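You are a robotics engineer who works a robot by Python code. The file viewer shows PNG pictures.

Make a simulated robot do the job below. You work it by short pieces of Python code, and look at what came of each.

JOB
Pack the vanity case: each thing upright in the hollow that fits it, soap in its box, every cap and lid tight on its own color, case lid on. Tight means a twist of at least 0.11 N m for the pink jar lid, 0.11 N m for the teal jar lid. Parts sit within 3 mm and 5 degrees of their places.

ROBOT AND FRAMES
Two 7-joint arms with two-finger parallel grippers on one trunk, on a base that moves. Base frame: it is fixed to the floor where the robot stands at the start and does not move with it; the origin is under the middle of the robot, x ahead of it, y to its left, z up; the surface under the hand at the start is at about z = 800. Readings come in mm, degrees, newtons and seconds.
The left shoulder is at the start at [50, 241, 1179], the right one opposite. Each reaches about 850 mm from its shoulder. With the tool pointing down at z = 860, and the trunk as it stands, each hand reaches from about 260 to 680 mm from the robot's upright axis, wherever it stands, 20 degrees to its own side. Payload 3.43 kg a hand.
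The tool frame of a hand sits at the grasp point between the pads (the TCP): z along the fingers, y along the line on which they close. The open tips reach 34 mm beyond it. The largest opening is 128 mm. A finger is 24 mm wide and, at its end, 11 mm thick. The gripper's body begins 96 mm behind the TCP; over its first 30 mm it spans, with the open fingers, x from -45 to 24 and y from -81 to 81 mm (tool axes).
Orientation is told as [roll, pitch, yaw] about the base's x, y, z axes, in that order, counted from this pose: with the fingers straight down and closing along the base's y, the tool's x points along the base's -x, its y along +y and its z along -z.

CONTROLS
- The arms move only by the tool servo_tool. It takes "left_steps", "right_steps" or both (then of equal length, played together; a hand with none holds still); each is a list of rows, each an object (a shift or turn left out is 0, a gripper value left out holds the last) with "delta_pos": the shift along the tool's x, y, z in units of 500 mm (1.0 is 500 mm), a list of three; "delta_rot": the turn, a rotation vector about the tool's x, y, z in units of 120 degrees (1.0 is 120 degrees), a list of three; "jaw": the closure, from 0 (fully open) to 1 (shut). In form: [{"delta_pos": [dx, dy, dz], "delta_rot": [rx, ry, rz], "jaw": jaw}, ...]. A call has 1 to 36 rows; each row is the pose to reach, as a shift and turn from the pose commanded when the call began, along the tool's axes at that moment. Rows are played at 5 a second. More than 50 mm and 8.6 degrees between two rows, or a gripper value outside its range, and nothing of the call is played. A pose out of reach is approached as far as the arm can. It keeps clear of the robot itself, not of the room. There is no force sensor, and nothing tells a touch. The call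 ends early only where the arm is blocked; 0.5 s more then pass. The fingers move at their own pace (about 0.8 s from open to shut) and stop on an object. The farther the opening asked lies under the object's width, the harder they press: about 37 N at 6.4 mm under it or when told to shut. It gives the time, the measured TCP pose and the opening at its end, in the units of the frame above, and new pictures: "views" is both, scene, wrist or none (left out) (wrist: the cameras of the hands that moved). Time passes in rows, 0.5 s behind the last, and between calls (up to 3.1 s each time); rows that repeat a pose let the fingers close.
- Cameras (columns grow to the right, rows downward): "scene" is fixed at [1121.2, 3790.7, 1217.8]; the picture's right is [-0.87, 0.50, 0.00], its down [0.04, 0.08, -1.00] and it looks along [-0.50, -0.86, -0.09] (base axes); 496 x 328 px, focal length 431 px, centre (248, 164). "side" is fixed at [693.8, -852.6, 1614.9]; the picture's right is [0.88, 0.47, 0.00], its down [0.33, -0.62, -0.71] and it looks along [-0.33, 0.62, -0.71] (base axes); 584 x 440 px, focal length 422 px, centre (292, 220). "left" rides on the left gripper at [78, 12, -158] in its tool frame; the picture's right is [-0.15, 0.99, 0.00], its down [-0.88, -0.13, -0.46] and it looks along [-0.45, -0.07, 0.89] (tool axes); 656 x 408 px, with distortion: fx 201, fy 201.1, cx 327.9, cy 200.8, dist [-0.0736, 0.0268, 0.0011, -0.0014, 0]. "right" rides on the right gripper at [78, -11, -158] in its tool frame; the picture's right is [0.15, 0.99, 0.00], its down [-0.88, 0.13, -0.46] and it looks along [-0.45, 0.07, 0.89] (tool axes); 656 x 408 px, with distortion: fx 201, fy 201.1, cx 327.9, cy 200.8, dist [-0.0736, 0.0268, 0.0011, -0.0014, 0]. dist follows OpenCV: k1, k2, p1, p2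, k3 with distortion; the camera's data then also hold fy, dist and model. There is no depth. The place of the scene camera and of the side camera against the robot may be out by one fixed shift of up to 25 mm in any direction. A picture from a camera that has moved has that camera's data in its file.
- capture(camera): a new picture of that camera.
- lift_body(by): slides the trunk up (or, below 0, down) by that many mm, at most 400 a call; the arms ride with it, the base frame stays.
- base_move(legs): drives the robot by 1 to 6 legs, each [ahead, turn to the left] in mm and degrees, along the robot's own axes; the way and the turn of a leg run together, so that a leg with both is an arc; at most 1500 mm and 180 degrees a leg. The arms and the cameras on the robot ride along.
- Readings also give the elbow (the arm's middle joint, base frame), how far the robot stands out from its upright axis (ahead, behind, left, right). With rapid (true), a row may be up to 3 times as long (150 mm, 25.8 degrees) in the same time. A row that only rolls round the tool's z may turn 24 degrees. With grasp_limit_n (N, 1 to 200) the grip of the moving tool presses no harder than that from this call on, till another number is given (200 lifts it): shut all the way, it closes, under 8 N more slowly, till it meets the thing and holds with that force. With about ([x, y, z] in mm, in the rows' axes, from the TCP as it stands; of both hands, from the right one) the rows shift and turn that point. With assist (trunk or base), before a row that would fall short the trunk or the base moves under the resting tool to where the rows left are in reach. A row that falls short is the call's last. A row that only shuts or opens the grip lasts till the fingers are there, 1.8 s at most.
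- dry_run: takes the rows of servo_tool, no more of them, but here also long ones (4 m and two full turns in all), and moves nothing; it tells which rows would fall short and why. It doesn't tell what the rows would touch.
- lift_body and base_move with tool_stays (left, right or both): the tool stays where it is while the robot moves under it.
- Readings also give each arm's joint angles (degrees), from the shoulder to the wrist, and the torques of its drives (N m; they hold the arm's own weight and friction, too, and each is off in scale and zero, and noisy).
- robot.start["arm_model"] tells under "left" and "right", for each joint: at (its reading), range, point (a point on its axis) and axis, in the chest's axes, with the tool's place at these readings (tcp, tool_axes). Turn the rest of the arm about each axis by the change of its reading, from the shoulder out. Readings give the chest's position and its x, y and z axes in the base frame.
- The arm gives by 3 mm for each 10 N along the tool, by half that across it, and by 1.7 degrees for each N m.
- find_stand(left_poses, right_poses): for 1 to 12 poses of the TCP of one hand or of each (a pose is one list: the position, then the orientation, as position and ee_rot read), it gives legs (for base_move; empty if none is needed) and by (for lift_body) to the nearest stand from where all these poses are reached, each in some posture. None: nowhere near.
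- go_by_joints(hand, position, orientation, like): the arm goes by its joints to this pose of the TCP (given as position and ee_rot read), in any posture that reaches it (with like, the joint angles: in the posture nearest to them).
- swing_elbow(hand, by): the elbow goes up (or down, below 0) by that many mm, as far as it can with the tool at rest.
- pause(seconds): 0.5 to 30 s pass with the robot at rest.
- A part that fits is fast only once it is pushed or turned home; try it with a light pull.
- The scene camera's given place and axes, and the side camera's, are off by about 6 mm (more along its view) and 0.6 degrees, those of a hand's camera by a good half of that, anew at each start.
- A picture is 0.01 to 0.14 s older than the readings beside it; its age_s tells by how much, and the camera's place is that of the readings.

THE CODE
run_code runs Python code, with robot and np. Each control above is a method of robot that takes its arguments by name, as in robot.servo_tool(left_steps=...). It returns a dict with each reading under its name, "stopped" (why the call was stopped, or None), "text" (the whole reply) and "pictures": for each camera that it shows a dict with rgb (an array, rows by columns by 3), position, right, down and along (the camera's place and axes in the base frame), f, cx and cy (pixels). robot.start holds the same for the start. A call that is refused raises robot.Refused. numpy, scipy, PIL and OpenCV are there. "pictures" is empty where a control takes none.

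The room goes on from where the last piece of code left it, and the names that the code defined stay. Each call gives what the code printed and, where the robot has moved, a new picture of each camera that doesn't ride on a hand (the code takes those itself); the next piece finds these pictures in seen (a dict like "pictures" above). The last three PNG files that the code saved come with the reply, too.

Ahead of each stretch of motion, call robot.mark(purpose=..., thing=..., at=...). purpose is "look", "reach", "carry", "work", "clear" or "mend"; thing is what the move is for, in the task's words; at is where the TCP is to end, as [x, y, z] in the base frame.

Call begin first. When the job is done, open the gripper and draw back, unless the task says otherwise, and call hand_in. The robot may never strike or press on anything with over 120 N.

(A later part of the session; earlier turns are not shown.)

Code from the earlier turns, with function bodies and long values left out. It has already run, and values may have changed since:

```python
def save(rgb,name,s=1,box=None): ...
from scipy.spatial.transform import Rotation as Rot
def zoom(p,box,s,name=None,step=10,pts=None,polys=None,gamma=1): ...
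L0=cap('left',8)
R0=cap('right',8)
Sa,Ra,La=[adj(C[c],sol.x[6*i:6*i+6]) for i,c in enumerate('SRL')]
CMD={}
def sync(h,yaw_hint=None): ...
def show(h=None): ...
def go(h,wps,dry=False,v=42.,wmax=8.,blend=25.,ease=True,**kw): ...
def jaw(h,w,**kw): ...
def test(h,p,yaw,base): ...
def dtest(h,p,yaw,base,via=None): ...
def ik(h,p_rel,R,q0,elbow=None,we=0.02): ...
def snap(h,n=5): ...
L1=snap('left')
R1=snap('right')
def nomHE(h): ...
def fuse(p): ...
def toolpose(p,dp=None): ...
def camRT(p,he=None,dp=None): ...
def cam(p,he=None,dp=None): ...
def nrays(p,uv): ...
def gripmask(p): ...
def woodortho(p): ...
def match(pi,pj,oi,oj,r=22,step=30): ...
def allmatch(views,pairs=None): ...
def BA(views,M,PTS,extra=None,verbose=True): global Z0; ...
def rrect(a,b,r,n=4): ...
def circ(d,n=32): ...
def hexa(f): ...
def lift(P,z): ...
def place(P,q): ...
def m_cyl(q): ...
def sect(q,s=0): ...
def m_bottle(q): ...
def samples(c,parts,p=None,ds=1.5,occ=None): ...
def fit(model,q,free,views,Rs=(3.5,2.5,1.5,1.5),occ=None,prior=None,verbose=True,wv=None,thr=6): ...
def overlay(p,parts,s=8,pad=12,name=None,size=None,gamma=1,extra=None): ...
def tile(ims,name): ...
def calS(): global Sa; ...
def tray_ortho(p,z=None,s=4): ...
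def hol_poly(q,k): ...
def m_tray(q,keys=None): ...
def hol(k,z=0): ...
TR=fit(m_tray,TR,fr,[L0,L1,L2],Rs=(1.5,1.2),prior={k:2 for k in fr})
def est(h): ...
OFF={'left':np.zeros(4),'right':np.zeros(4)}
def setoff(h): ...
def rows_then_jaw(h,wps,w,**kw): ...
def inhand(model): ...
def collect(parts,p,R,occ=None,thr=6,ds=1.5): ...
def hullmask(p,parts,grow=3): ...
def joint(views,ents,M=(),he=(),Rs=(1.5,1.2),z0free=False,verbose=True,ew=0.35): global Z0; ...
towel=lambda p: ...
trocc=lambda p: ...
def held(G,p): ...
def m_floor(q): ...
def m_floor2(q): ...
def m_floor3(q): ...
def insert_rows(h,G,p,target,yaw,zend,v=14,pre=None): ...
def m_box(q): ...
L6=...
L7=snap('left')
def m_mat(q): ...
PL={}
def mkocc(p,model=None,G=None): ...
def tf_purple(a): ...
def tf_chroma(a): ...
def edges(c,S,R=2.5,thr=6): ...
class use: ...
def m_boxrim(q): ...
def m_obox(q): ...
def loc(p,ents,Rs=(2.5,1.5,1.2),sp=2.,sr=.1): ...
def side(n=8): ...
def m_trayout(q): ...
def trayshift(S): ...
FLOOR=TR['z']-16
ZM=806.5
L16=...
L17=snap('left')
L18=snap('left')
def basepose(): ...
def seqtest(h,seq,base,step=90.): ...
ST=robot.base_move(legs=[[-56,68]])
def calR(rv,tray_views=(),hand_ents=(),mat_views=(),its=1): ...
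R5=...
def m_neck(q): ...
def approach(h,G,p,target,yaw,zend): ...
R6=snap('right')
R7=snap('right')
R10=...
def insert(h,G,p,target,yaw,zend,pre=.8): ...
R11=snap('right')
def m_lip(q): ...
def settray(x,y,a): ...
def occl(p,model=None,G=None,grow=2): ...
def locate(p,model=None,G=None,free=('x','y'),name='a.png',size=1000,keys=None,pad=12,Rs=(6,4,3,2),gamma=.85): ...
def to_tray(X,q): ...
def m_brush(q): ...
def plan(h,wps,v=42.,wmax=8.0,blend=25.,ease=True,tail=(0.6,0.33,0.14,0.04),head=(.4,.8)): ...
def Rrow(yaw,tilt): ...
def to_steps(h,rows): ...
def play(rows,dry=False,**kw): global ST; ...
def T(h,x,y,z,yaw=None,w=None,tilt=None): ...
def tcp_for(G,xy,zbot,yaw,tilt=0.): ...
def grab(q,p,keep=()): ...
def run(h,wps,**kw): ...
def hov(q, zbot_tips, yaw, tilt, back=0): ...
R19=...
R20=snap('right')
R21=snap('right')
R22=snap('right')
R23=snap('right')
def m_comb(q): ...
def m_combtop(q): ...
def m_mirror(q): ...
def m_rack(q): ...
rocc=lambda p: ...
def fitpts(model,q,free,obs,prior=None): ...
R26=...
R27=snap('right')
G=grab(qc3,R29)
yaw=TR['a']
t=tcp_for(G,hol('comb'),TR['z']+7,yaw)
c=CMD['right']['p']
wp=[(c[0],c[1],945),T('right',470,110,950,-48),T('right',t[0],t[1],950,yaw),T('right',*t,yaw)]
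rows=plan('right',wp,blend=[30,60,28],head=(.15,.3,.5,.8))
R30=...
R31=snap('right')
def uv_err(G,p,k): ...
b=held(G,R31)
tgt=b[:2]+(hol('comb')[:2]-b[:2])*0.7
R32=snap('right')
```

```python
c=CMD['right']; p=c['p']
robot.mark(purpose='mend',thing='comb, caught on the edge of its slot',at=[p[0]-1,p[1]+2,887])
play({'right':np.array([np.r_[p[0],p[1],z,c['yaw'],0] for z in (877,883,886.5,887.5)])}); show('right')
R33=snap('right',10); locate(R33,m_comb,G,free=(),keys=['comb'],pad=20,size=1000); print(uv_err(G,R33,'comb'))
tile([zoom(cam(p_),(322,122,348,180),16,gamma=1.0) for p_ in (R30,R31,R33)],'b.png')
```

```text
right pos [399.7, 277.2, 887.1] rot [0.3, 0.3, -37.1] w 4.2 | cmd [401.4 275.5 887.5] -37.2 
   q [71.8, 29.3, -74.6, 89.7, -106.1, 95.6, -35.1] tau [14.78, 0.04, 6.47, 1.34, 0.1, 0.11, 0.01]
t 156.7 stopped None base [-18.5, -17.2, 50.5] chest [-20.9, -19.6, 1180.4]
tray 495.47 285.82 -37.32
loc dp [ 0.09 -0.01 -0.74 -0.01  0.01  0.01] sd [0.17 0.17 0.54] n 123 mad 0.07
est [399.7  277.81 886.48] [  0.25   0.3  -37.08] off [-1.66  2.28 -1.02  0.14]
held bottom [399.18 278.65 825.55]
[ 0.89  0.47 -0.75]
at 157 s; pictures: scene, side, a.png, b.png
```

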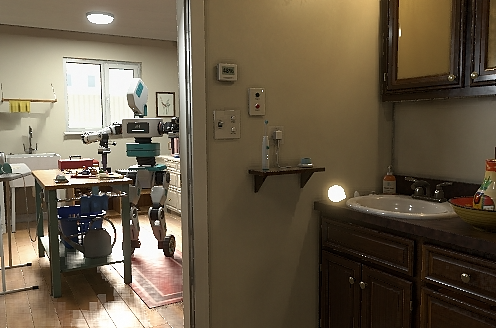

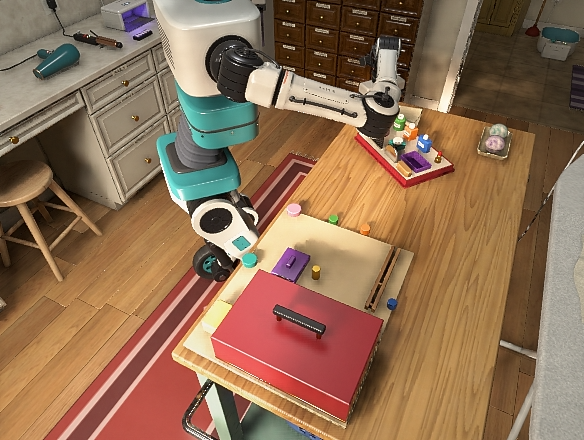

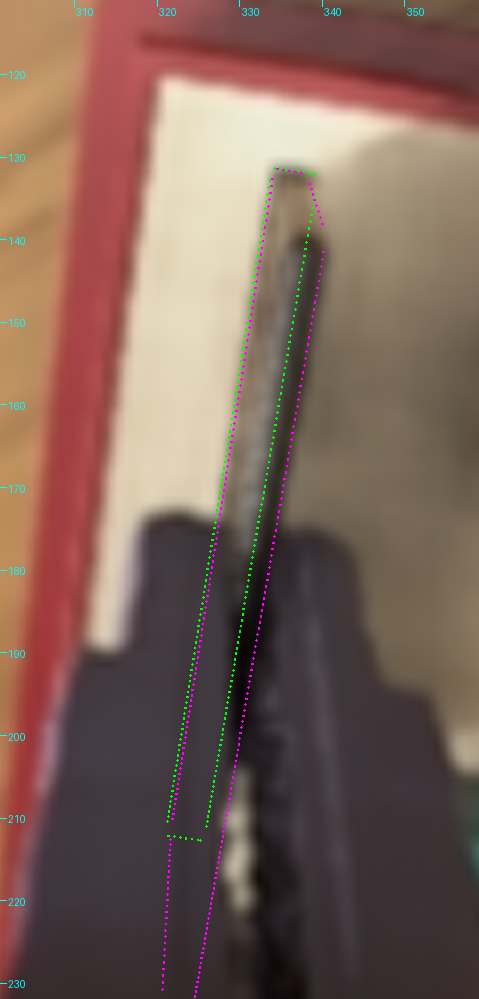

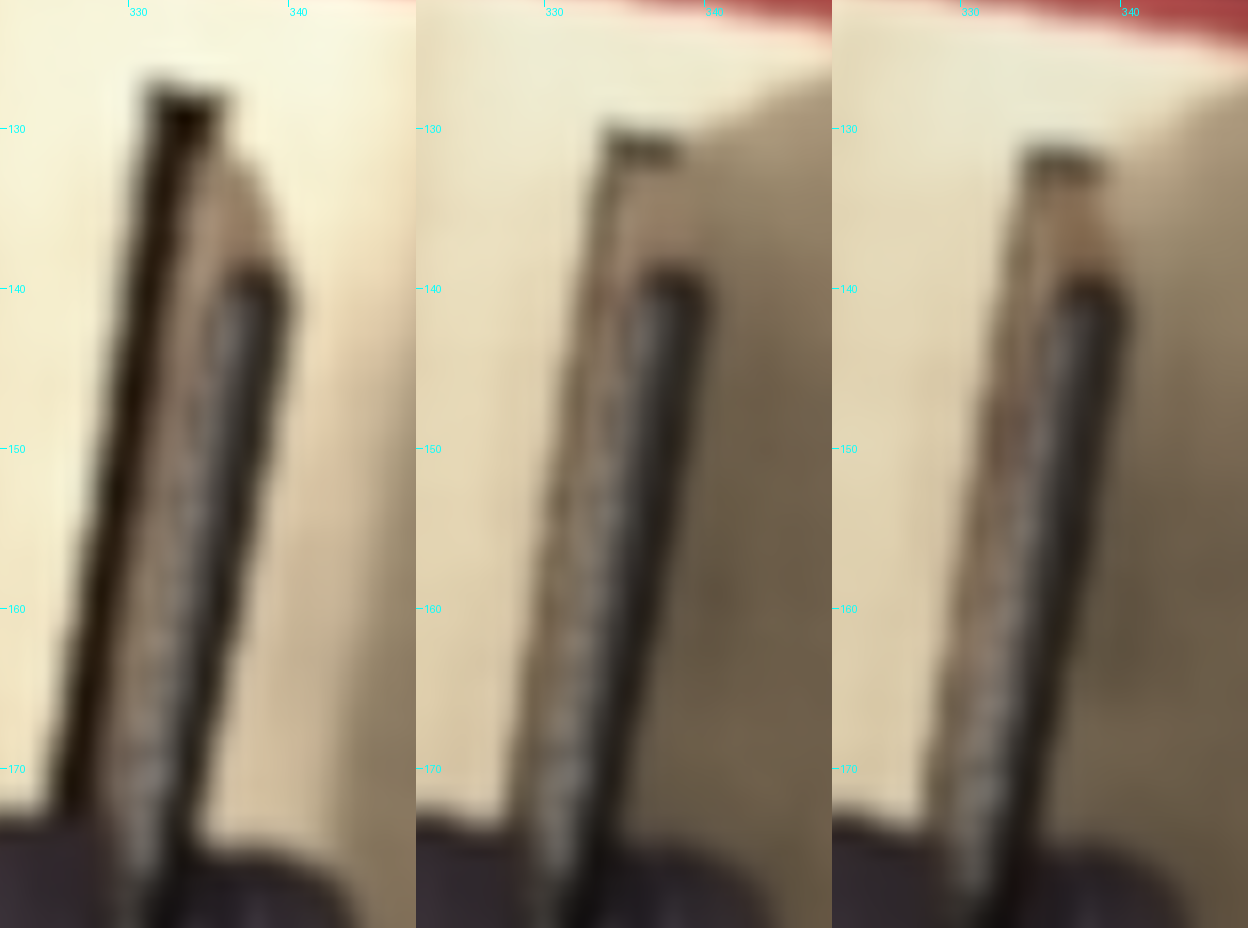

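```python
G['z']+=3; G['x']=-0.2
def tray_vec(u,v): return Rot.from_euler('z',TR['a'],degrees=True).apply([u,v,0])
c=CMD['right']; p=c['p'].copy(); y=c['yaw']-0.15
rows=[np.r_[p+tray_vec(du,dv)+[0,0,dz],y,0] for du,dv,dz in ((0,.5,-1.5),(0,.6,-3),(0,.7,-4.2),(0,.8,-5.4),(0,.8,-6.5))]
play({'right':np.array(rows)}); show('right')
R34=snap('right',10); locate(R34,m_comb,G,free=(),keys=['comb'],pad=20,size=1000); print(uv_err(G,R34,'comb'))
tile([zoom(cam(p_),(322,122,348,180),16,gamma=1.0) for p_ in (R33,R34)],'b.png')
```

```text
right pos [400.1, 278.1, 881.0] rot [0.3, 0.3, -37.1] w 4.2 | cmd [401.8 276.2 881. ] -37.4 
   q [71.4, 29.2, -74.9, 89.2, -106.4, 95.0, -35.4] tau [14.03, -0.5, 6.19, 1.32, -0.05, -0.06, 0.0]
t 158.0 stopped None base [-18.5, -17.2, 50.5] chest [-20.9, -19.6, 1180.5]
tray 494.41 285.57 -37.45
loc dp [ 0.02  0.   -0.12 -0.   -0.    0.  ] sd [0.17 0.16 0.47] n 125 mad 0.06
est [399.21 278.69 880.99] [  0.31   0.25 -37.15] off [-2.64  2.52 -0.01  0.22]
held bottom [399.09 279.29 823.06]
[ 0.52 -0.67  1.74]
at 158 s; pictures: scene, side, a.png, b.png
```

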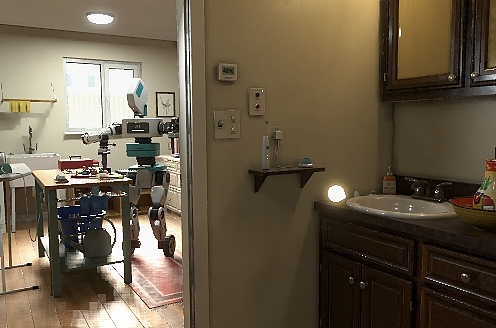

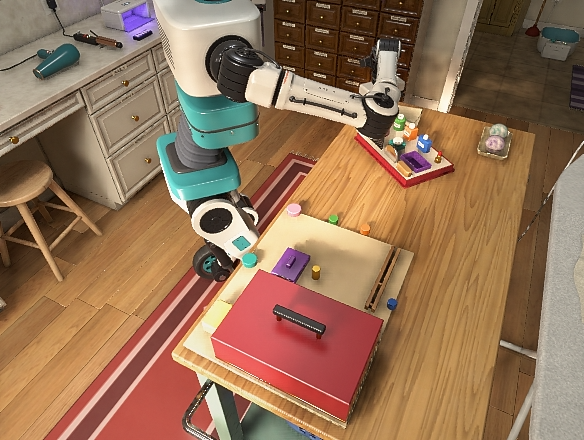

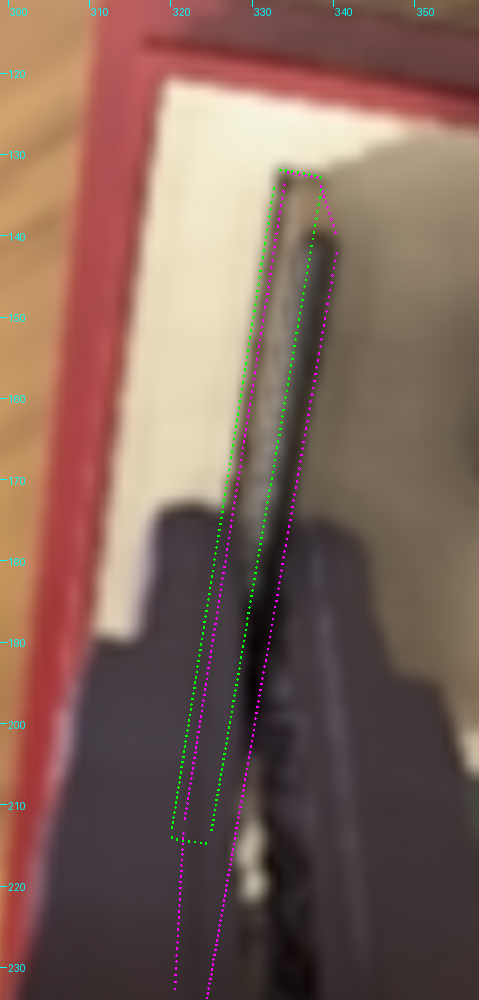

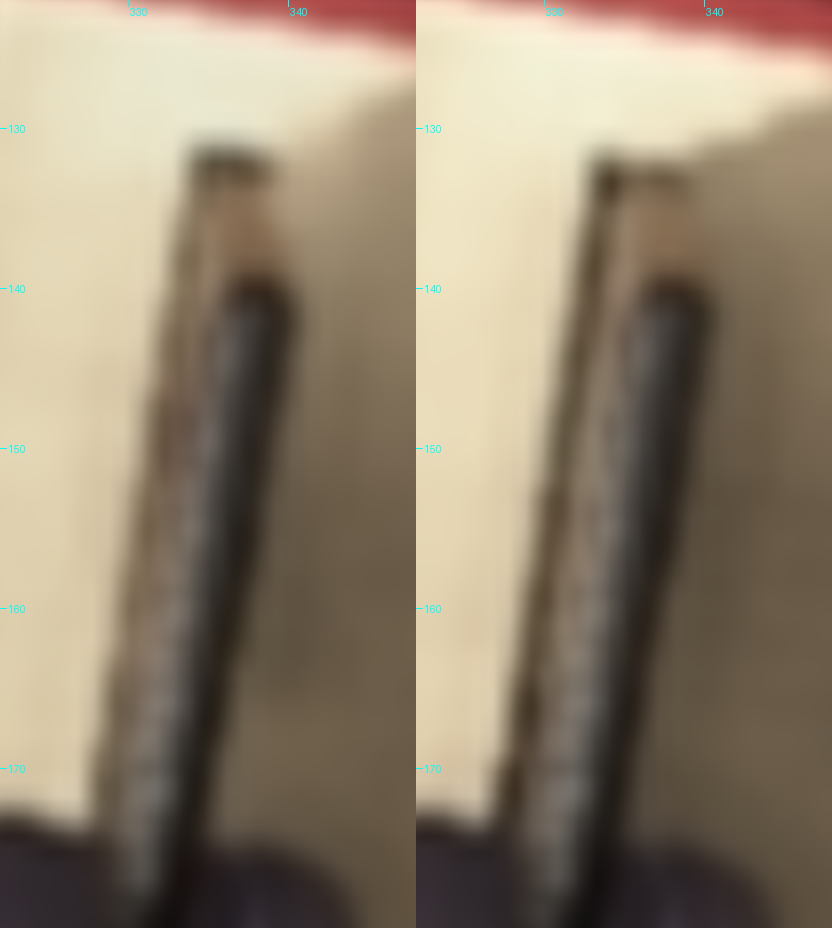

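```python
robot.mark(purpose='carry',thing='comb into its slot',at=[399.2,278.7,867])
c=CMD['right']; p=c['p'].copy(); y=c['yaw']
play({'right':np.array([np.r_[p+[0,0,dz],y,0] for dz in (-1.5,-3,-4.5)])}); show('right')
if ST['right_joint torques'][0]>12.5:
    play({'right':np.array([np.r_[p+[0,0,dz],y,0] for dz in (-7,-10,-12.5,-13.8,-14.2)])}); show('right')
R35=snap('right'); locate(R35,m_comb,G,free=(),keys=['comb'],pad=20,size=900); print(uv_err(G,R35,'comb'))
```

```text
right pos [402.0, 278.2, 876.0] rot [0.4, 0.2, -37.2] w 4.2 | cmd [401.8 276.2 876.5] -37.4 
   q [71.0, 29.1, -75.2, 88.8, -106.8, 94.4, -35.7] tau [14.1, -0.77, 6.22, 1.33, -0.08, -0.1, 0.08]
t 158.9 stopped None base [-18.5, -17.2, 50.5] chest [-20.8, -19.6, 1180.5]
right pos [401.2, 278.4, 867.1] rot [0.4, 0.2, -37.2] w 4.2 | cmd [401.8 276.2 866.8] -37.4 
   q [70.2, 28.9, -75.6, 88.3, -107.5, 93.5, -35.8] tau [14.3, 0.26, 6.39, 1.71, -0.27, -0.28, 0.04]
t 160.1 stopped None base [-18.5, -17.2, 50.5] chest [-20.9, -19.7, 1180.5]
tray 495.98 284.73 -37.42
loc dp [ 0.07 -0.07 -0.96 -0.01  0.01 -0.  ] sd [0.16 0.15 0.5 ] n 123 mad 0.06
est [400.83 278.42 866.78] [  0.33   0.22 -37.15] off [-1.01  2.26 -0.02  0.21]
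held bottom [400.75 279.02 808.85]
[ 0.83 -1.22 15.95]
at 160 s; pictures: scene, side, a.png
```

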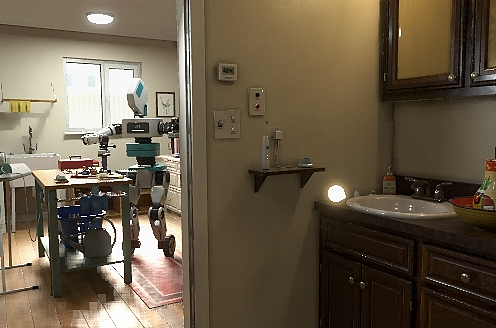

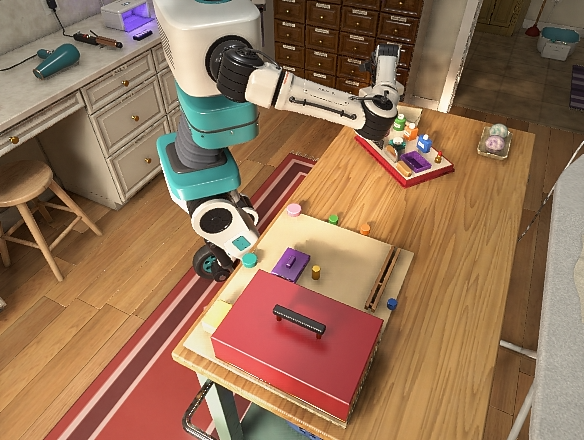

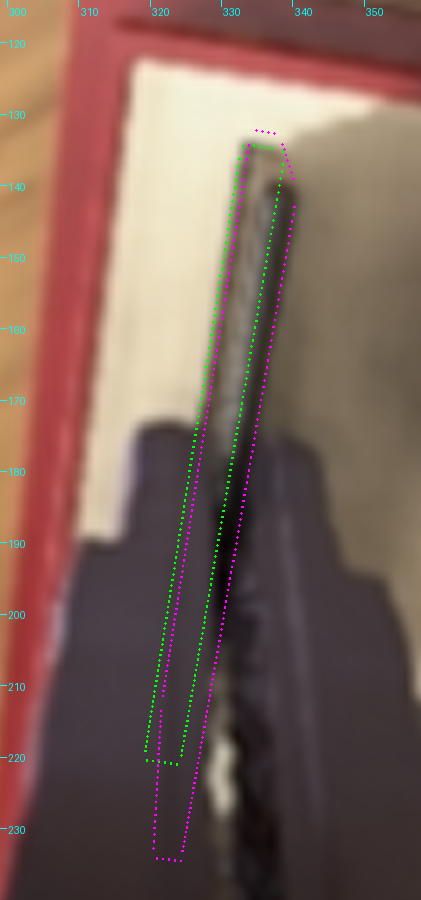

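```python
PL['comb']=(m_comb,dict(x=hol('comb')[0],y=hol('comb')[1],z=FLOOR,a=TR['a'],l=99.2,t=4.2,z0=0,h=45.2))
def m_soap(q):
    b=q['bv']; S=lambda s,z:lift(rrect(q['l']-2*s,q['w']-2*s,max(q['r']-s*.6,.3),2),z)
    return [('hull',place(np.vstack([S(b,0),S(0,b),S(0,q['h']-b),S(b,q['h'])]),q))]
qs=dict(x=332,y=-491,z=ZM,a=90,l=62,w=42,h=25,r=3,bv=2)
def tf_yel(a): a=np.asarray(a,np.float32); x=(a[...,1]-a[...,2])/(a.sum(2)+30)*900; return np.repeat(x[...,None],3,2)*.6
with use(tf_yel): qs=fit(m_soap,qs,['x','y','a','l','w','h'],[R0,R1,L1,L6,L7,Sa],Rs=(4,3,2,1.5))
tile([overlay(p,m_soap(qs),size=450,pad=8) for p in (R0,R1,L6)],'a.png')
c=CMD['right']['p']
for name,wp in [('a',[(c[0],c[1],940,None,16),(470,0,950,-90,60),(470,-250,950,-140,80),(400,-400,945,-175,84),(333,-492,930,-180,84),(333,-492,857,-180,84)]),
                ('b',[(c[0],c[1],940,None,16),(500,0,960,-90,60),(560,-250,975,-140,80),(480,-480,985,-175,84),(333,-492,960,-180,84),(333,-492,857,-180,84)])]:
    r=go('right',wp,dry=True,blend=60)
```

```text
{'x': 330.37, 'y': -489.95, 'a': 90.6, 'l': 67.07, 'w': 40.5, 'h': 36.18} n [53, 75, 43, 72, 38, 45] rms 0.79
27 rows: right hand would fall short: row 18, 19, 20, 21, 22, 23, 24, 25, 26, 27 (row 18: joint 2 at its end (1 is at the shoulder); short by 35.0 mm and 7.0 degrees; another posture of the arm reaches the last pose; with assist the robot looks for a place from which the rows are in reach)
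30 rows: right hand would fall short: row 22, 23, 24, 25, 26, 27, 28, 29, 30 (row 22: joint 2, 6 at its end (1 is at the shoulder); short by 16.0 mm and 2.0 degrees; another posture of the arm reaches the last pose; with assist the robot looks for a place from which the rows are in reach)
at 160 s; pictures: scene, side, a.png
```

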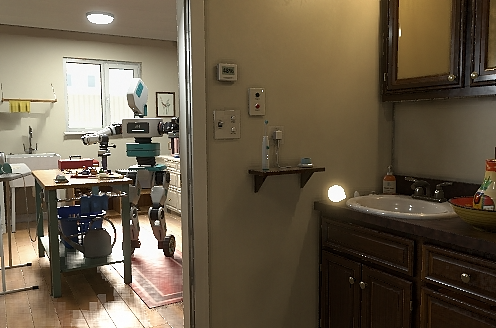

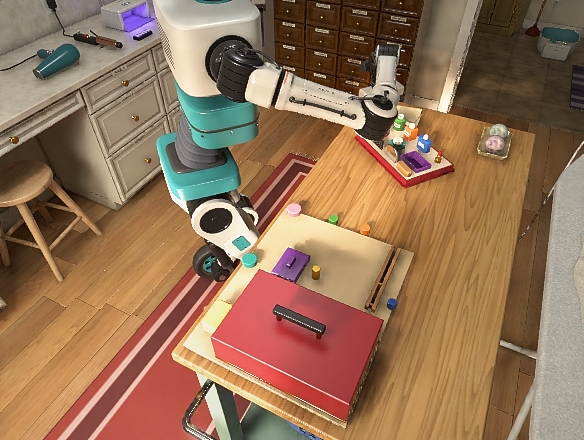

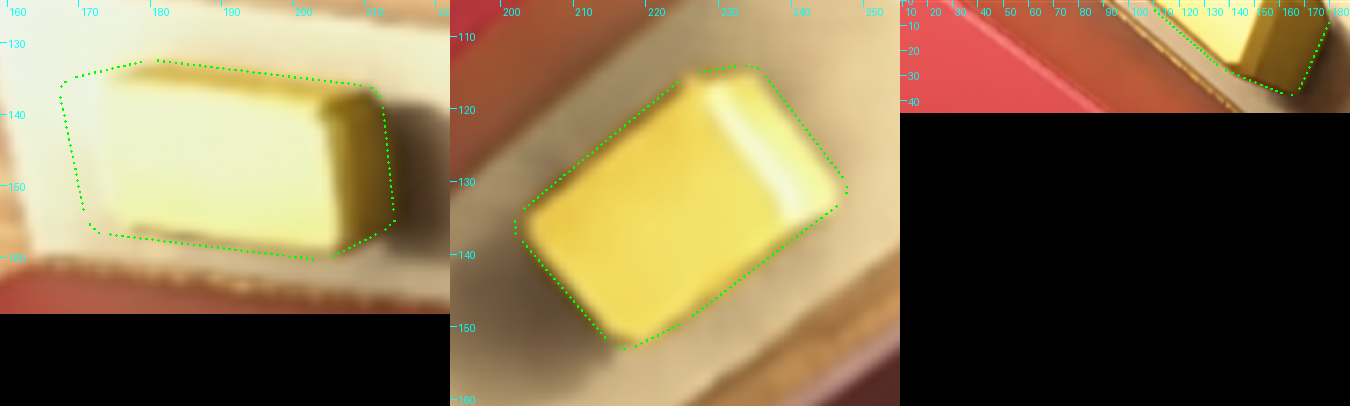

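```python
def seqtest(h,seq,base,pre=()):
    b0=basepose(); R=Rot.from_euler('z',b0[2]-base[2],degrees=True).as_matrix(); W=list(pre)
    for s in seq:
        p=R@(np.array(s[:3],float)-[base[0],base[1],0])+[b0[0],b0[1],0]; W.append((*p,s[3]+b0[2]-base[2]))
    for v in (40,50,60,80,100,130,170,220):
        rows=plan(h,W,v=v,wmax=v/3,blend=1,ease=False)
        if len(rows)<=36: break
    r=robot.dry_run(**{h+'_steps':to_steps(h,rows)[0]})
    import re
    m=re.search(r'row (\d+)',r['text']); at=None
    if m: at=(R.T@(rows[int(m.group(1))-1][:3]-[b0[0],b0[1],0])+[base[0],base[1],0]).round(0)
    return r['text'][:170],at
pre=[(c[0],c[1],950)]
for hd in (28,32,35,38):
    b=(-20,-19,hd); print(b)
    print(' soap',seqtest('right',[(470,-100,950,-120),(420,-350,950,-170),(333,-492,945,-180),(333,-492,857,-180),(333,-492,955,-180),(420,-330,955,-170),(551,228,950,-127),(551,228,877,-127)],b,pre))
    print(' lid',seqtest('right',[(551,228,940,-127),(399,-287,930,-90),(399,-287,857,-90),(399,-287,930,-90),(551,228,930,-37.5),(551,228,875,-37.5)],b,pre))
print(hol('box'))
```

```text
(-20, -19, 28)
 soap ('every row is in reach', None)
 lid ('every row is in reach', None)
(-20, -19, 32)
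 soap ('right hand would fall short: row 18, 19, 31, 32, 33, 34, 35 (row 18: joint 2 at its end (1 is at the shoulder); short by 5.0 mm and 0.0 degrees; another posture of the ar', array([ 333., -492.,  936.]))
 lid ('every row is in reach', None)
(-20, -19, 35)
 soap ('right hand would fall short: row 15, 16, 17, 19, 20, 21, 22, 23, 24, 25, 26, 27, 28, 29, 30, 31, 32, 33, 34, 35, 36 (row 15: joint 2 at its end (1 is at the shoulder); sh', array([ 344., -475.,  946.]))
 lid ('every row is in reach', None)
(-20, -19, 38)
 soap ('right hand would fall short: row 14, 15, 16, 17, 18, 19, 20, 21 (row 14: joint 2 at its end (1 is at the shoulder); short by 11.0 mm and 1.0 degrees; another posture of t', array([ 377., -420.,  948.]))
 lid ('every row is in reach', None)
[551.13488483 227.84779231 824.8       ]
at 160 s; pictures: scene, side
```

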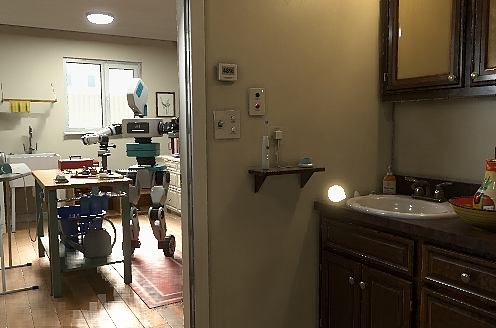

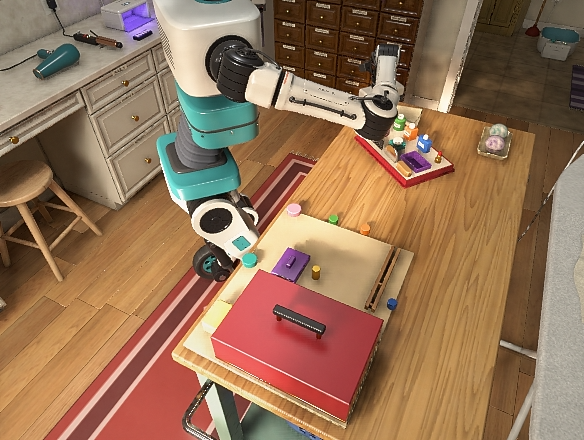

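```python
c=CMD['right']['p'].copy()
robot.mark(purpose='clear',thing='comb',at=[c[0],c[1],955])
jaw('right',18)
run('right',[(c[0],c[1],925,None,18),(c[0]+25,c[1]-40,965,-50,40)],blend=20)
R36=snap('right'); locate(R36,None,None,name=None); save(R36['rgb'],'a.png',2)
robot.mark(purpose='reach',thing='soap',at=[332,-491,857])
def bmove(legs):
    global ST
    y0=basepose()[2]; ST=robot.base_move(legs=legs); print(ST['stopped'],basepose()); dy=basepose()[2]-y0
    for h in CMD:
        w=CMD[h]['w']; tl=CMD[h].get('tilt',0); sync(h,CMD[h]['yaw']+dy); CMD[h]['tilt']=tl; CMD[h]['w']=w; OFF[h]=np.zeros(4)
bmove([[14,-22]]); show()
wp=[(470,-100,960,-120,70),(410,-370,950,-170,84),(332,-491,945,-180,86),(332,-491,900,-180,86)]
if run('right',wp,blend=[80,60,25]):
    R37=snap('right'); setoff('right'); save(R37['rgb'],'b.png',2)
```

```text
7 rows: every row is in reach
right pos [426.5, 237.0, 966.1] rot [0.2, 0.3, -49.9] w 42.4 | cmd [426.8 236.2 965. ] -50.0 
   q [81.1, 38.0, -74.4, 96.6, -96.0, 100.5, -22.7] tau [13.45, 0.27, 6.51, 0.66, 0.0, 0.05, 0.02]
t 162.9 stopped None base [-18.5, -17.2, 50.5] chest [-19.5, -19.8, 1180.6]
tray 496.05 285.05 -37.31
loc dp [ 0.02  0.13 -0.92 -0.02 -0.    0.04] sd [0.24 0.24 0.5 ] n 218 mad 0.1
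est [426.66 237.37 964.38] [  0.19   0.23 -49.8 ] off [-0.19  1.2  -0.62  0.2 ]
None [ -7.9        -10.4         28.20257954]
left pos [77.5, 494.4, 1000.4] rot [0.1, 0.0, -170.4] w 59.4 | cmd [  77.5  494.4 1000.4] 189.6 
   q [116.8, 92.0, -104.6, 125.2, -83.6, 100.4, 15.2] tau [5.54, -3.77, 5.53, -0.28, 0.04, -0.19, -0.12]
right pos [500.1, 60.4, 963.7] rot [0.3, 0.2, -72.5] w 39.0 | cmd [500.1  60.4 963.7] -72.5 
   q [81.0, 38.0, -74.4, 96.7, -96.1, 100.5, -22.2] tau [14.3, 0.64, 6.34, 0.76, 0.0, 0.13, 0.09]
t 164.6 stopped None base [-9.8, -10.4, 28.2] chest [-7.9, -10.4, 1180.6]
21 rows: every row is in reach
right pos [331.0, -492.1, 900.0] rot [-0.1, 0.0, -179.8] w 86.4 | cmd [ 332. -491.  900.] -180.0 
   q [75.7, 142.2, -96.9, 118.2, -87.1, 71.0, 2.8] tau [-4.41, 2.62, 5.88, -0.38, 0.04, 0.05, 0.05]
t 169.2 stopped None base [-9.7, -10.4, 28.2] chest [-8.5, -9.6, 1178.7]
est [ 330.83 -491.47  900.37] [-6.0000e-02 -3.0000e-02 -1.7978e+02] off [-1.17 -0.47  0.37  0.22]
at 169 s; pictures: scene, side, a.png, b.png
```

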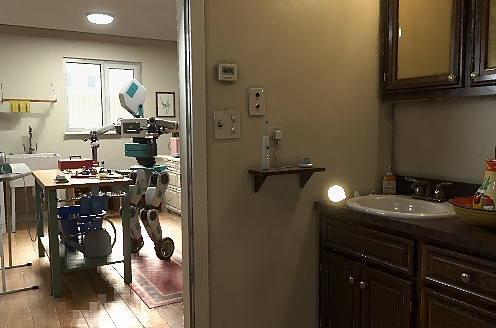

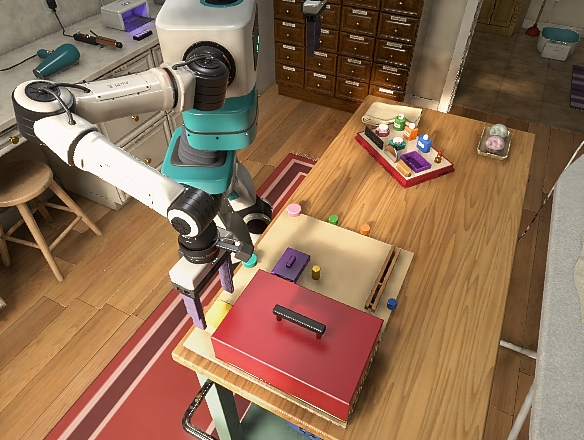

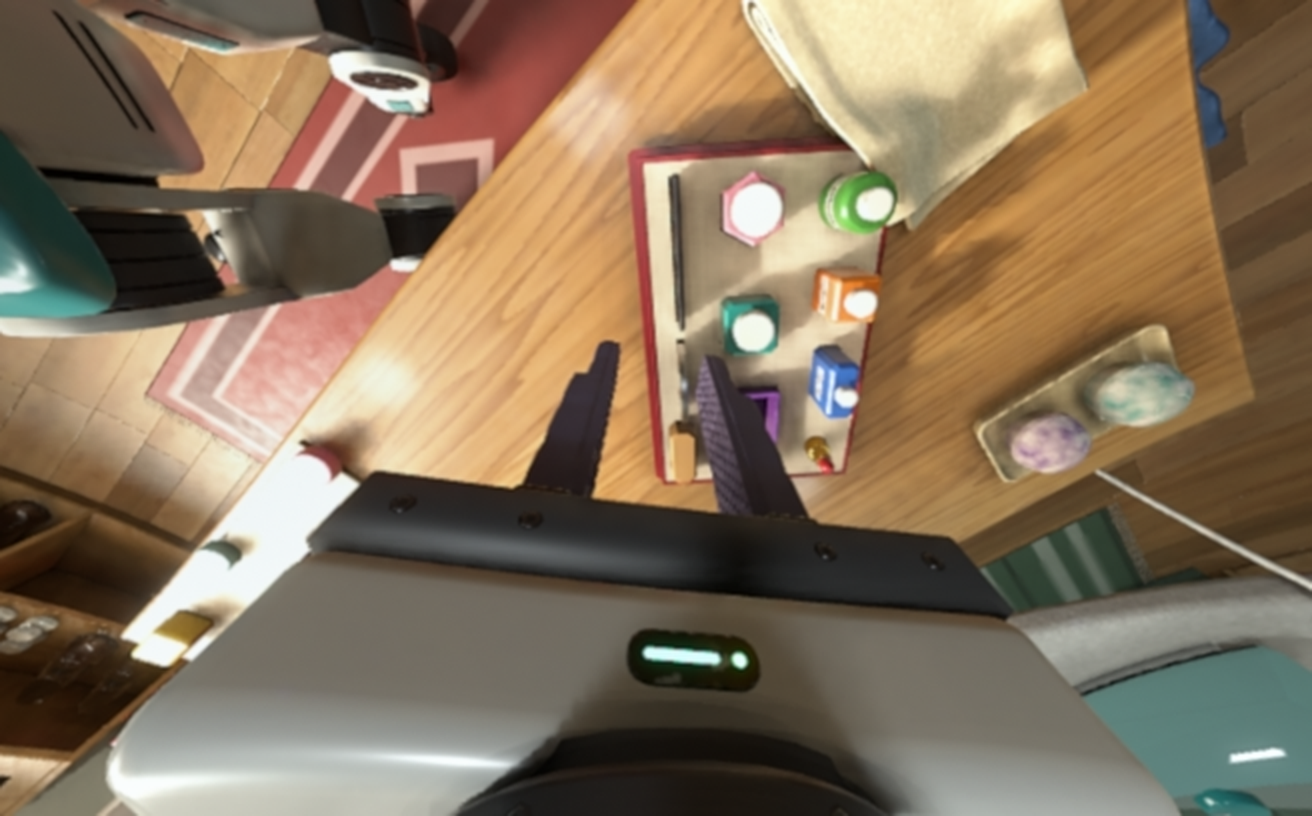

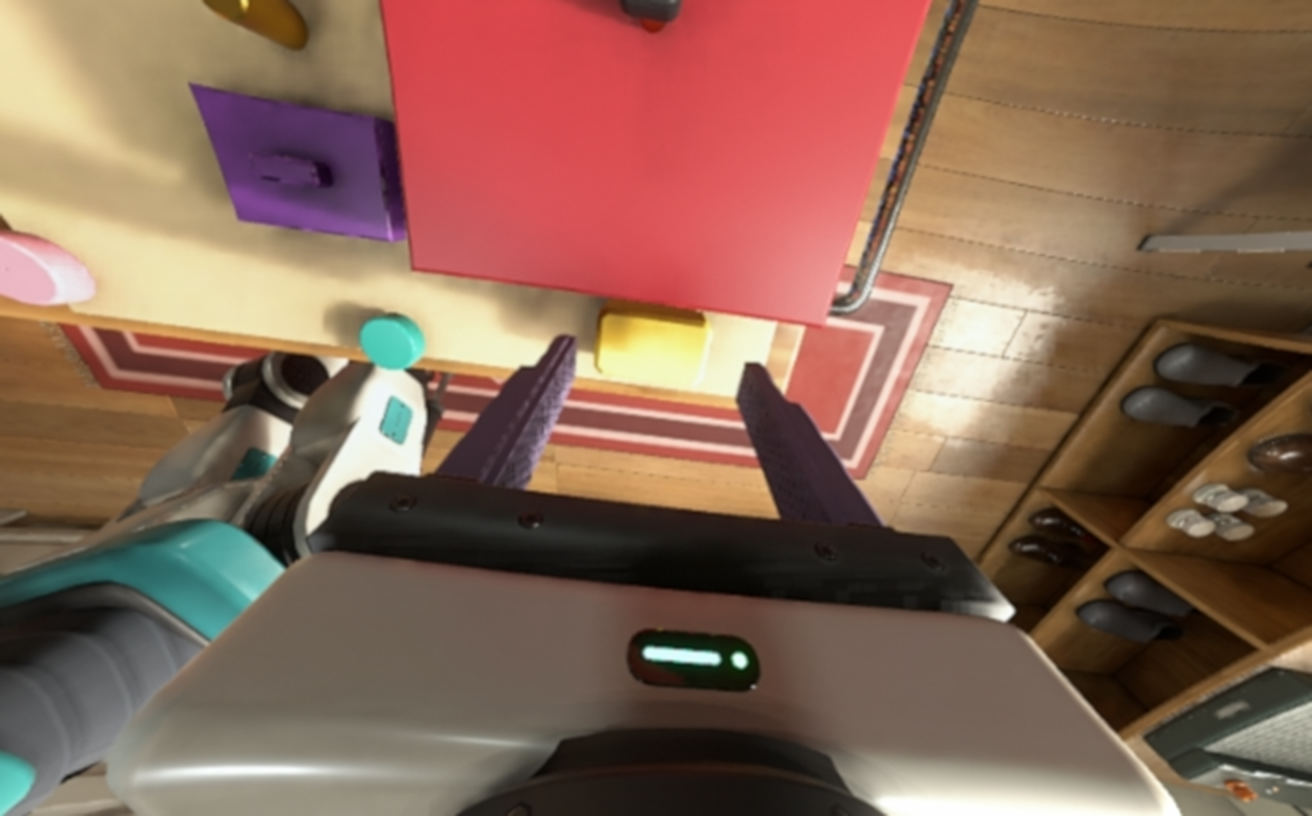

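```python
qs=dict(x=331,y=-488.5,z=ZM,a=90,l=65,w=42,h=25,r=3,bv=2)
qs=fit(m_soap,qs,['x','y','a','l','w','h'],[R37,R0,R1,L1,L6,Sa],Rs=(3,2,1.5),thr=8)
tile([overlay(p,m_soap(qs),size=480,pad=8) for p in (R37,R0,R1)],'a.png')
tile([overlay(p,m_soap(qs),size=480,pad=8) for p in (L1,L0,Sa)],'b.png')
go('right',[(332,-491,856)],dry=True)
```

```text
{'x': 330.51, 'y': -488.23, 'a': 90.21, 'l': 64.68, 'w': 40.65, 'h': 25.39} n [73, 59, 58, 39, 66, 40] rms 0.74
6 rows: every row is in reach
at 169 s; pictures: scene, side, a.png, b.png
```

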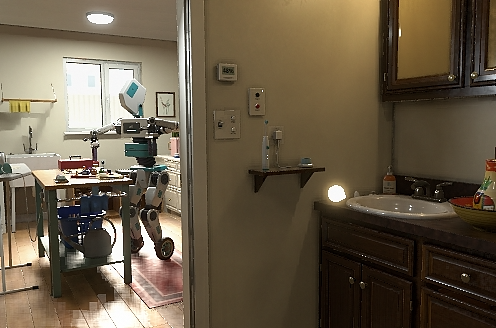

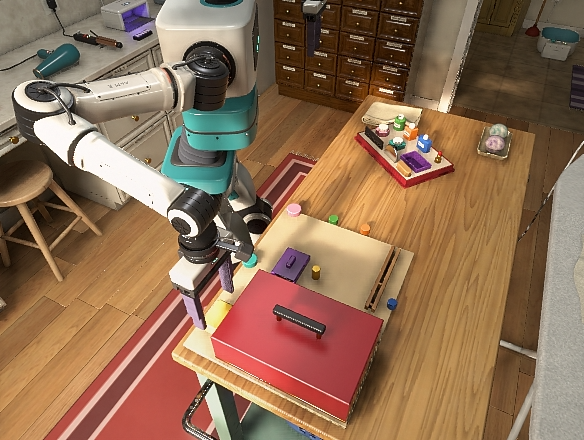

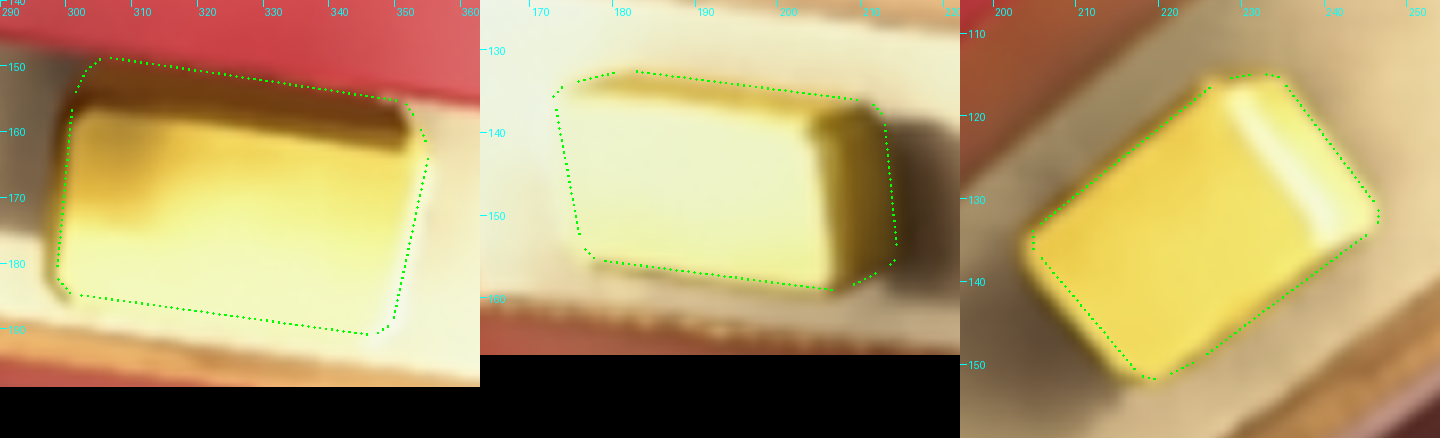

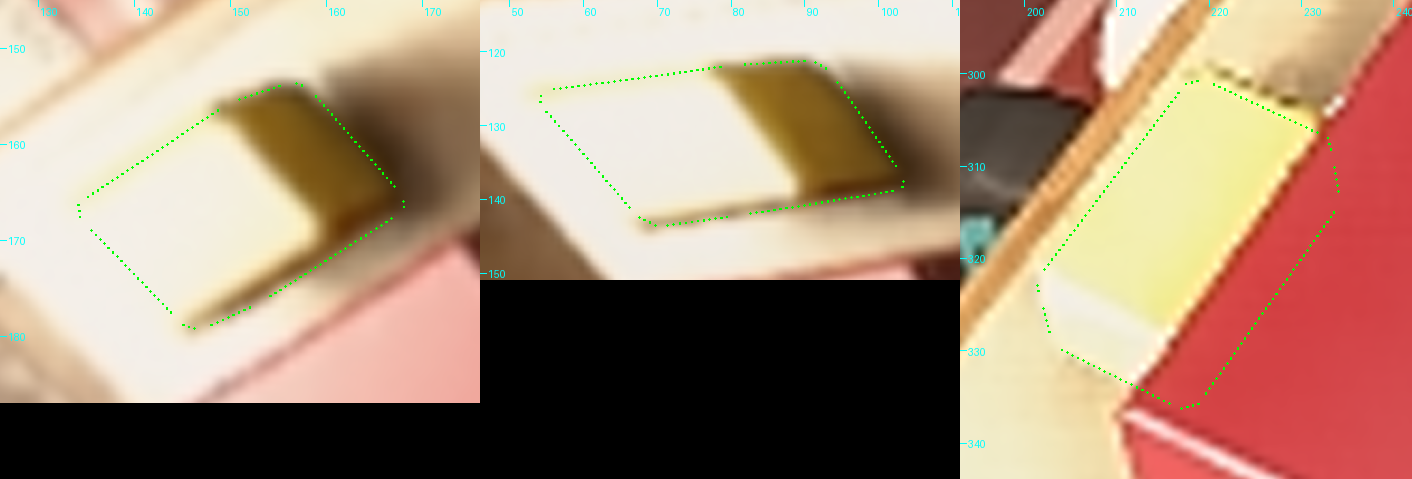

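```python
qs.update(x=330.3,y=-487.6,l=66.5,w=41.5,h=26.5,bv=3,a=90.2)
OFF['right']=np.array([-0.6,-0.5,0,0.2])
play({'right':rows_then_jaw('right',[T('right',qs['x'],qs['y'],880,-179.8,84),T('right',qs['x'],qs['y'],857.7,-179.8,80)],0,v=20)},grasp_limit_n=20)
show('right'); R38=snap('right'); setoff('right')
G=grab(qs,R38); G.update(y=0.1,a=-90,l=ST['right_gripper_width']); print(G)
overlay(R38,inhand(m_soap)(G,R38),size=800,pad=20,name='b.png')
```

```text
right pos [332.2, -488.3, 860.1] rot [-0.3, -0.2, -179.7] w 67.7 | cmd [ 330.9 -487.1  857.7] -180.0 
   q [78.1, 139.1, -105.4, 116.9, -92.1, 65.4, 5.0] tau [-4.16, 1.38, 5.55, -0.33, 0.04, 0.12, 0.03]
t 171.7 stopped None base [-9.7, -10.4, 28.2] chest [-8.0, -10.0, 1181.6]
est [ 331.52 -487.94  859.93] [  -0.2    -0.22 -179.75] off [ 0.62 -0.84  2.23  0.25]
{'x': np.float64(1.0159017277297875), 'y': 0.1, 'z': np.float64(-53.435153417922564), 'a': -90, 'l': 67.7, 'w': 41.5, 'h': 26.5, 'r': 3, 'bv': 3, 'ry': np.float64(0.21908890938060024), 'rx': np.float64(0.20144863111726258)}
at 172 s; pictures: scene, side, b.png
```

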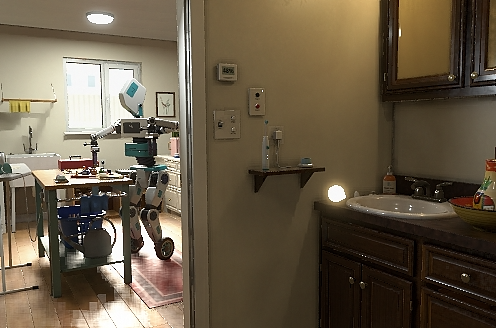

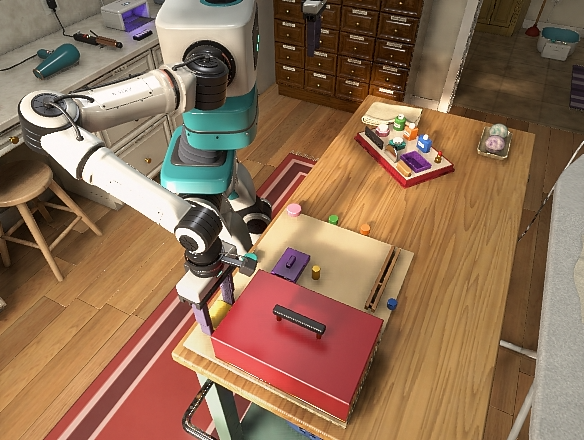

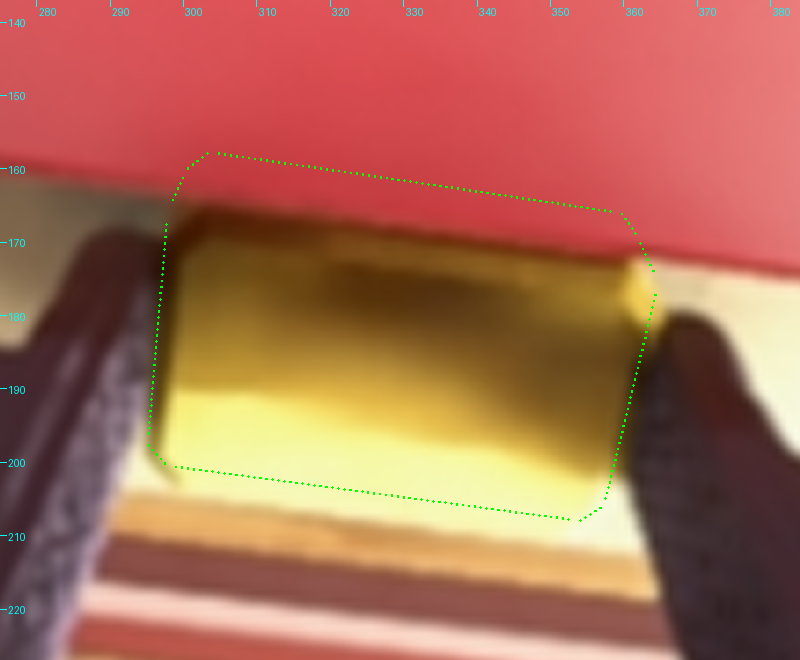

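```python
G['x']=1.5; OFF['right']=np.array([-0.3,0.3,0.8,0.1])
yaw=TR['a']-90; zrim=FLOOR+33; t=tcp_for(G,hol('box'),zrim+6,yaw); c=CMD['right']['p']
robot.mark(purpose='carry',thing='soap to its box',at=[t[0],t[1],878])
wp=[(c[0],c[1],965),T('right',420,-320,965,-170),T('right',t[0],t[1],960,yaw),T('right',*t,yaw)]
rows=plan('right',wp,blend=[20,70,28],head=(.15,.3,.5,.8))
if 'every row' in play({'right':rows},dry=True)['text']:
    play({'right':rows}); show('right'); R39=snap('right')
    locate(R39,m_soap,G,free=('x',),keys=['box'],pad=30,size=1000); print(uv_err(G,R39,'box'))
```

```text
27 rows: every row is in reach
right pos [553.7, 226.4, 901.2] rot [0.1, -0.2, -127.6] w 67.6 | cmd [552.4 229.2 900.4] -127.4 
   q [82.0, -0.2, -79.3, 37.6, -103.3, 90.4, 12.8] tau [17.74, -0.72, 3.94, 1.32, 0.02, -0.02, 0.07]
t 177.5 stopped None base [-9.7, -10.4, 28.2] chest [-7.8, -10.6, 1179.3]
{'x': (1.46, 0.07)} [65]
tray 495.68 285.36 -37.31
loc dp [ 0.01  0.02  0.04 -0.02  0.01 -0.  ] sd [0.2  0.16 0.28] n 240 mad 0.08
est [553.56 227.18 900.91] [ 6.0000e-02 -1.9000e-01 -1.2756e+02] off [ 1.13 -2.05  0.48 -0.15]
held bottom [552.69 225.79 847.48]
[ -3.09   1.17 -22.68]
at 178 s; pictures: scene, side, a.png
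```

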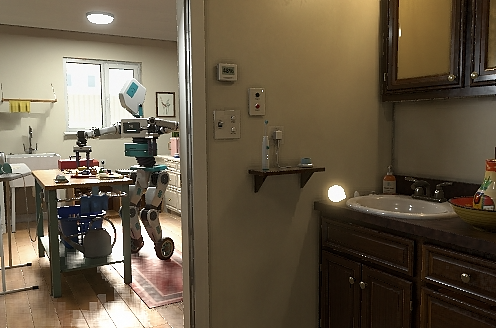

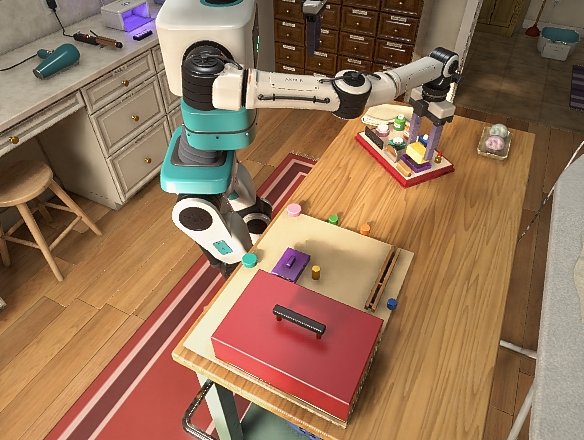

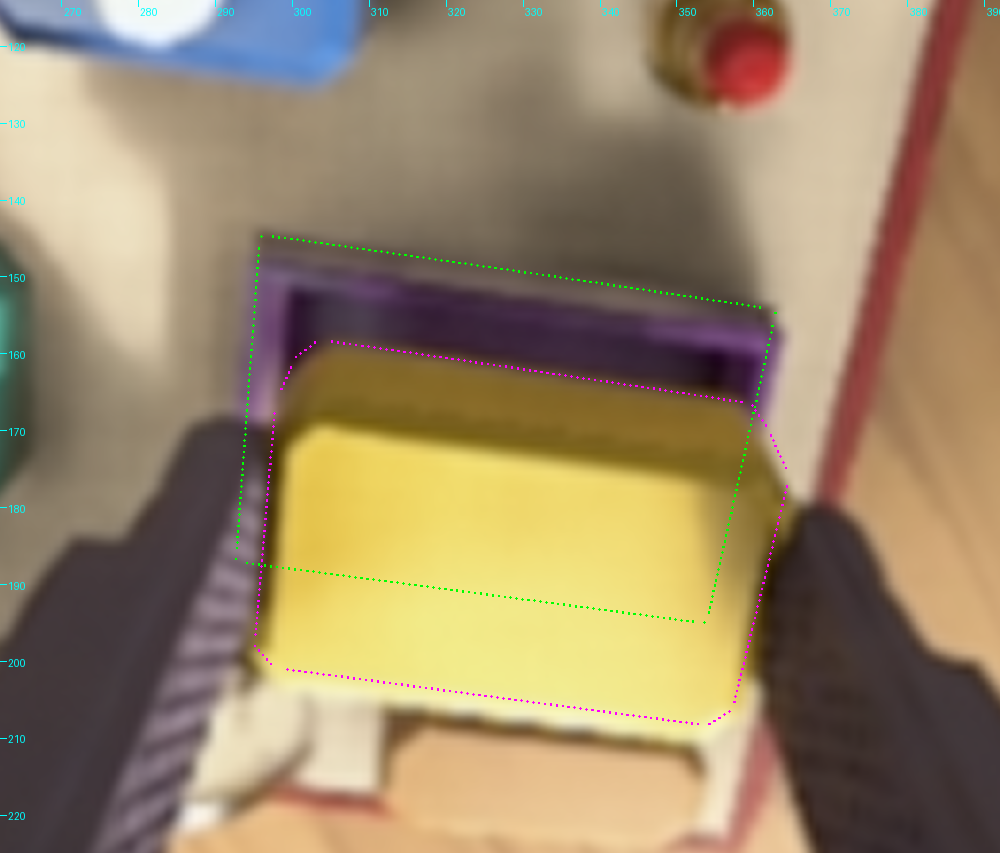

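```python
G.update(x=2.8,w=44.)
joint([],[dict(model=m_soap,q=G,free=['x','w'],views=[R39],hand=True,ew=1)],Rs=(1.5,1.2))
overlay(R39,inhand(m_soap)(G,R39),size=700,pad=15,name='a.png')
# box rim relative to the tray, each view with its own tray pose
def trayfit(p,guess):
    q=dict(TR); q.update(guess); old=(TR['x'],TR['y'],TR['a']); settray(q['x'],q['y'],q['a'])
    for R in (4,2.5,1.5):
        q=fit(m_tray,TR,['x','y','a'],[p],Rs=(R,),occ=trocc,verbose=False,prior=dict(x=4,y=4,a=1.5),thr=12); settray(q['x'],q['y'],q['a'])
    p['tray']=dict(x=q['x'],y=q['y'],a=q['a']); settray(*old)
g1=dict(x=499.1,y=281.2,a=-36.85); g2=dict(x=496,y=285.7,a=-37.6)
mkocc(L18)
for p in (L16,L17,L18,R5,R6,R7,R10,R11): trayfit(p,g1)
for p in (R19,R20,R21,R22,R23,R26,R27,R36,R39): trayfit(p,g2)
def intray(p):
    """the view's camera in the tray's axes (origin at the tray's centre, z as the base)"""
    c=dict(cam(p)); t=p['tray']; R=Rot.from_euler('z',-t['a'],degrees=True).as_matrix()
    c['position']=R@(c['position']-[t['x'],t['y'],0])
    for k in ('right','down','along'): c[k]=R@c[k]
    c['mask']=gripmask(p); return c
def m_boxtop(q): return [('loop',place(lift(rrect(q['l']-2*q['t'],q['w']-2*q['t'],.2,2),q['h']),q))]
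vs=[intray(p) for p in (L16,L17,L18,R5,R7,R10,R11,R19,R22)]
qb=dict(x=TR['box_u'],y=TR['box_v'],z=FLOOR,a=0,l=79.2,w=53.2,h=33,t=2.6)
qb=fit(m_obox,qb,['x','y','a','h','l','w','t'],vs,Rs=(2,1.5,1.2),occ=lambda p:p['mask'])
tile([overlay(p,m_obox(qb),size=450,pad=8,gamma=.7) for p in (vs[0],vs[3],vs[5])],'b.png')
```

```text
{'x': (3.06, 0.06), 'w': (44.92, 0.12)} [64]
{'x': 78.62, 'y': -11.88, 'a': 0.15, 'h': 32.3, 'l': 77.35, 'w': 53.48, 't': 2.46} n [355, 400, 244, 242, 271, 272, 265, 300, 341] rms 0.75
at 178 s; pictures: a.png, b.png
```

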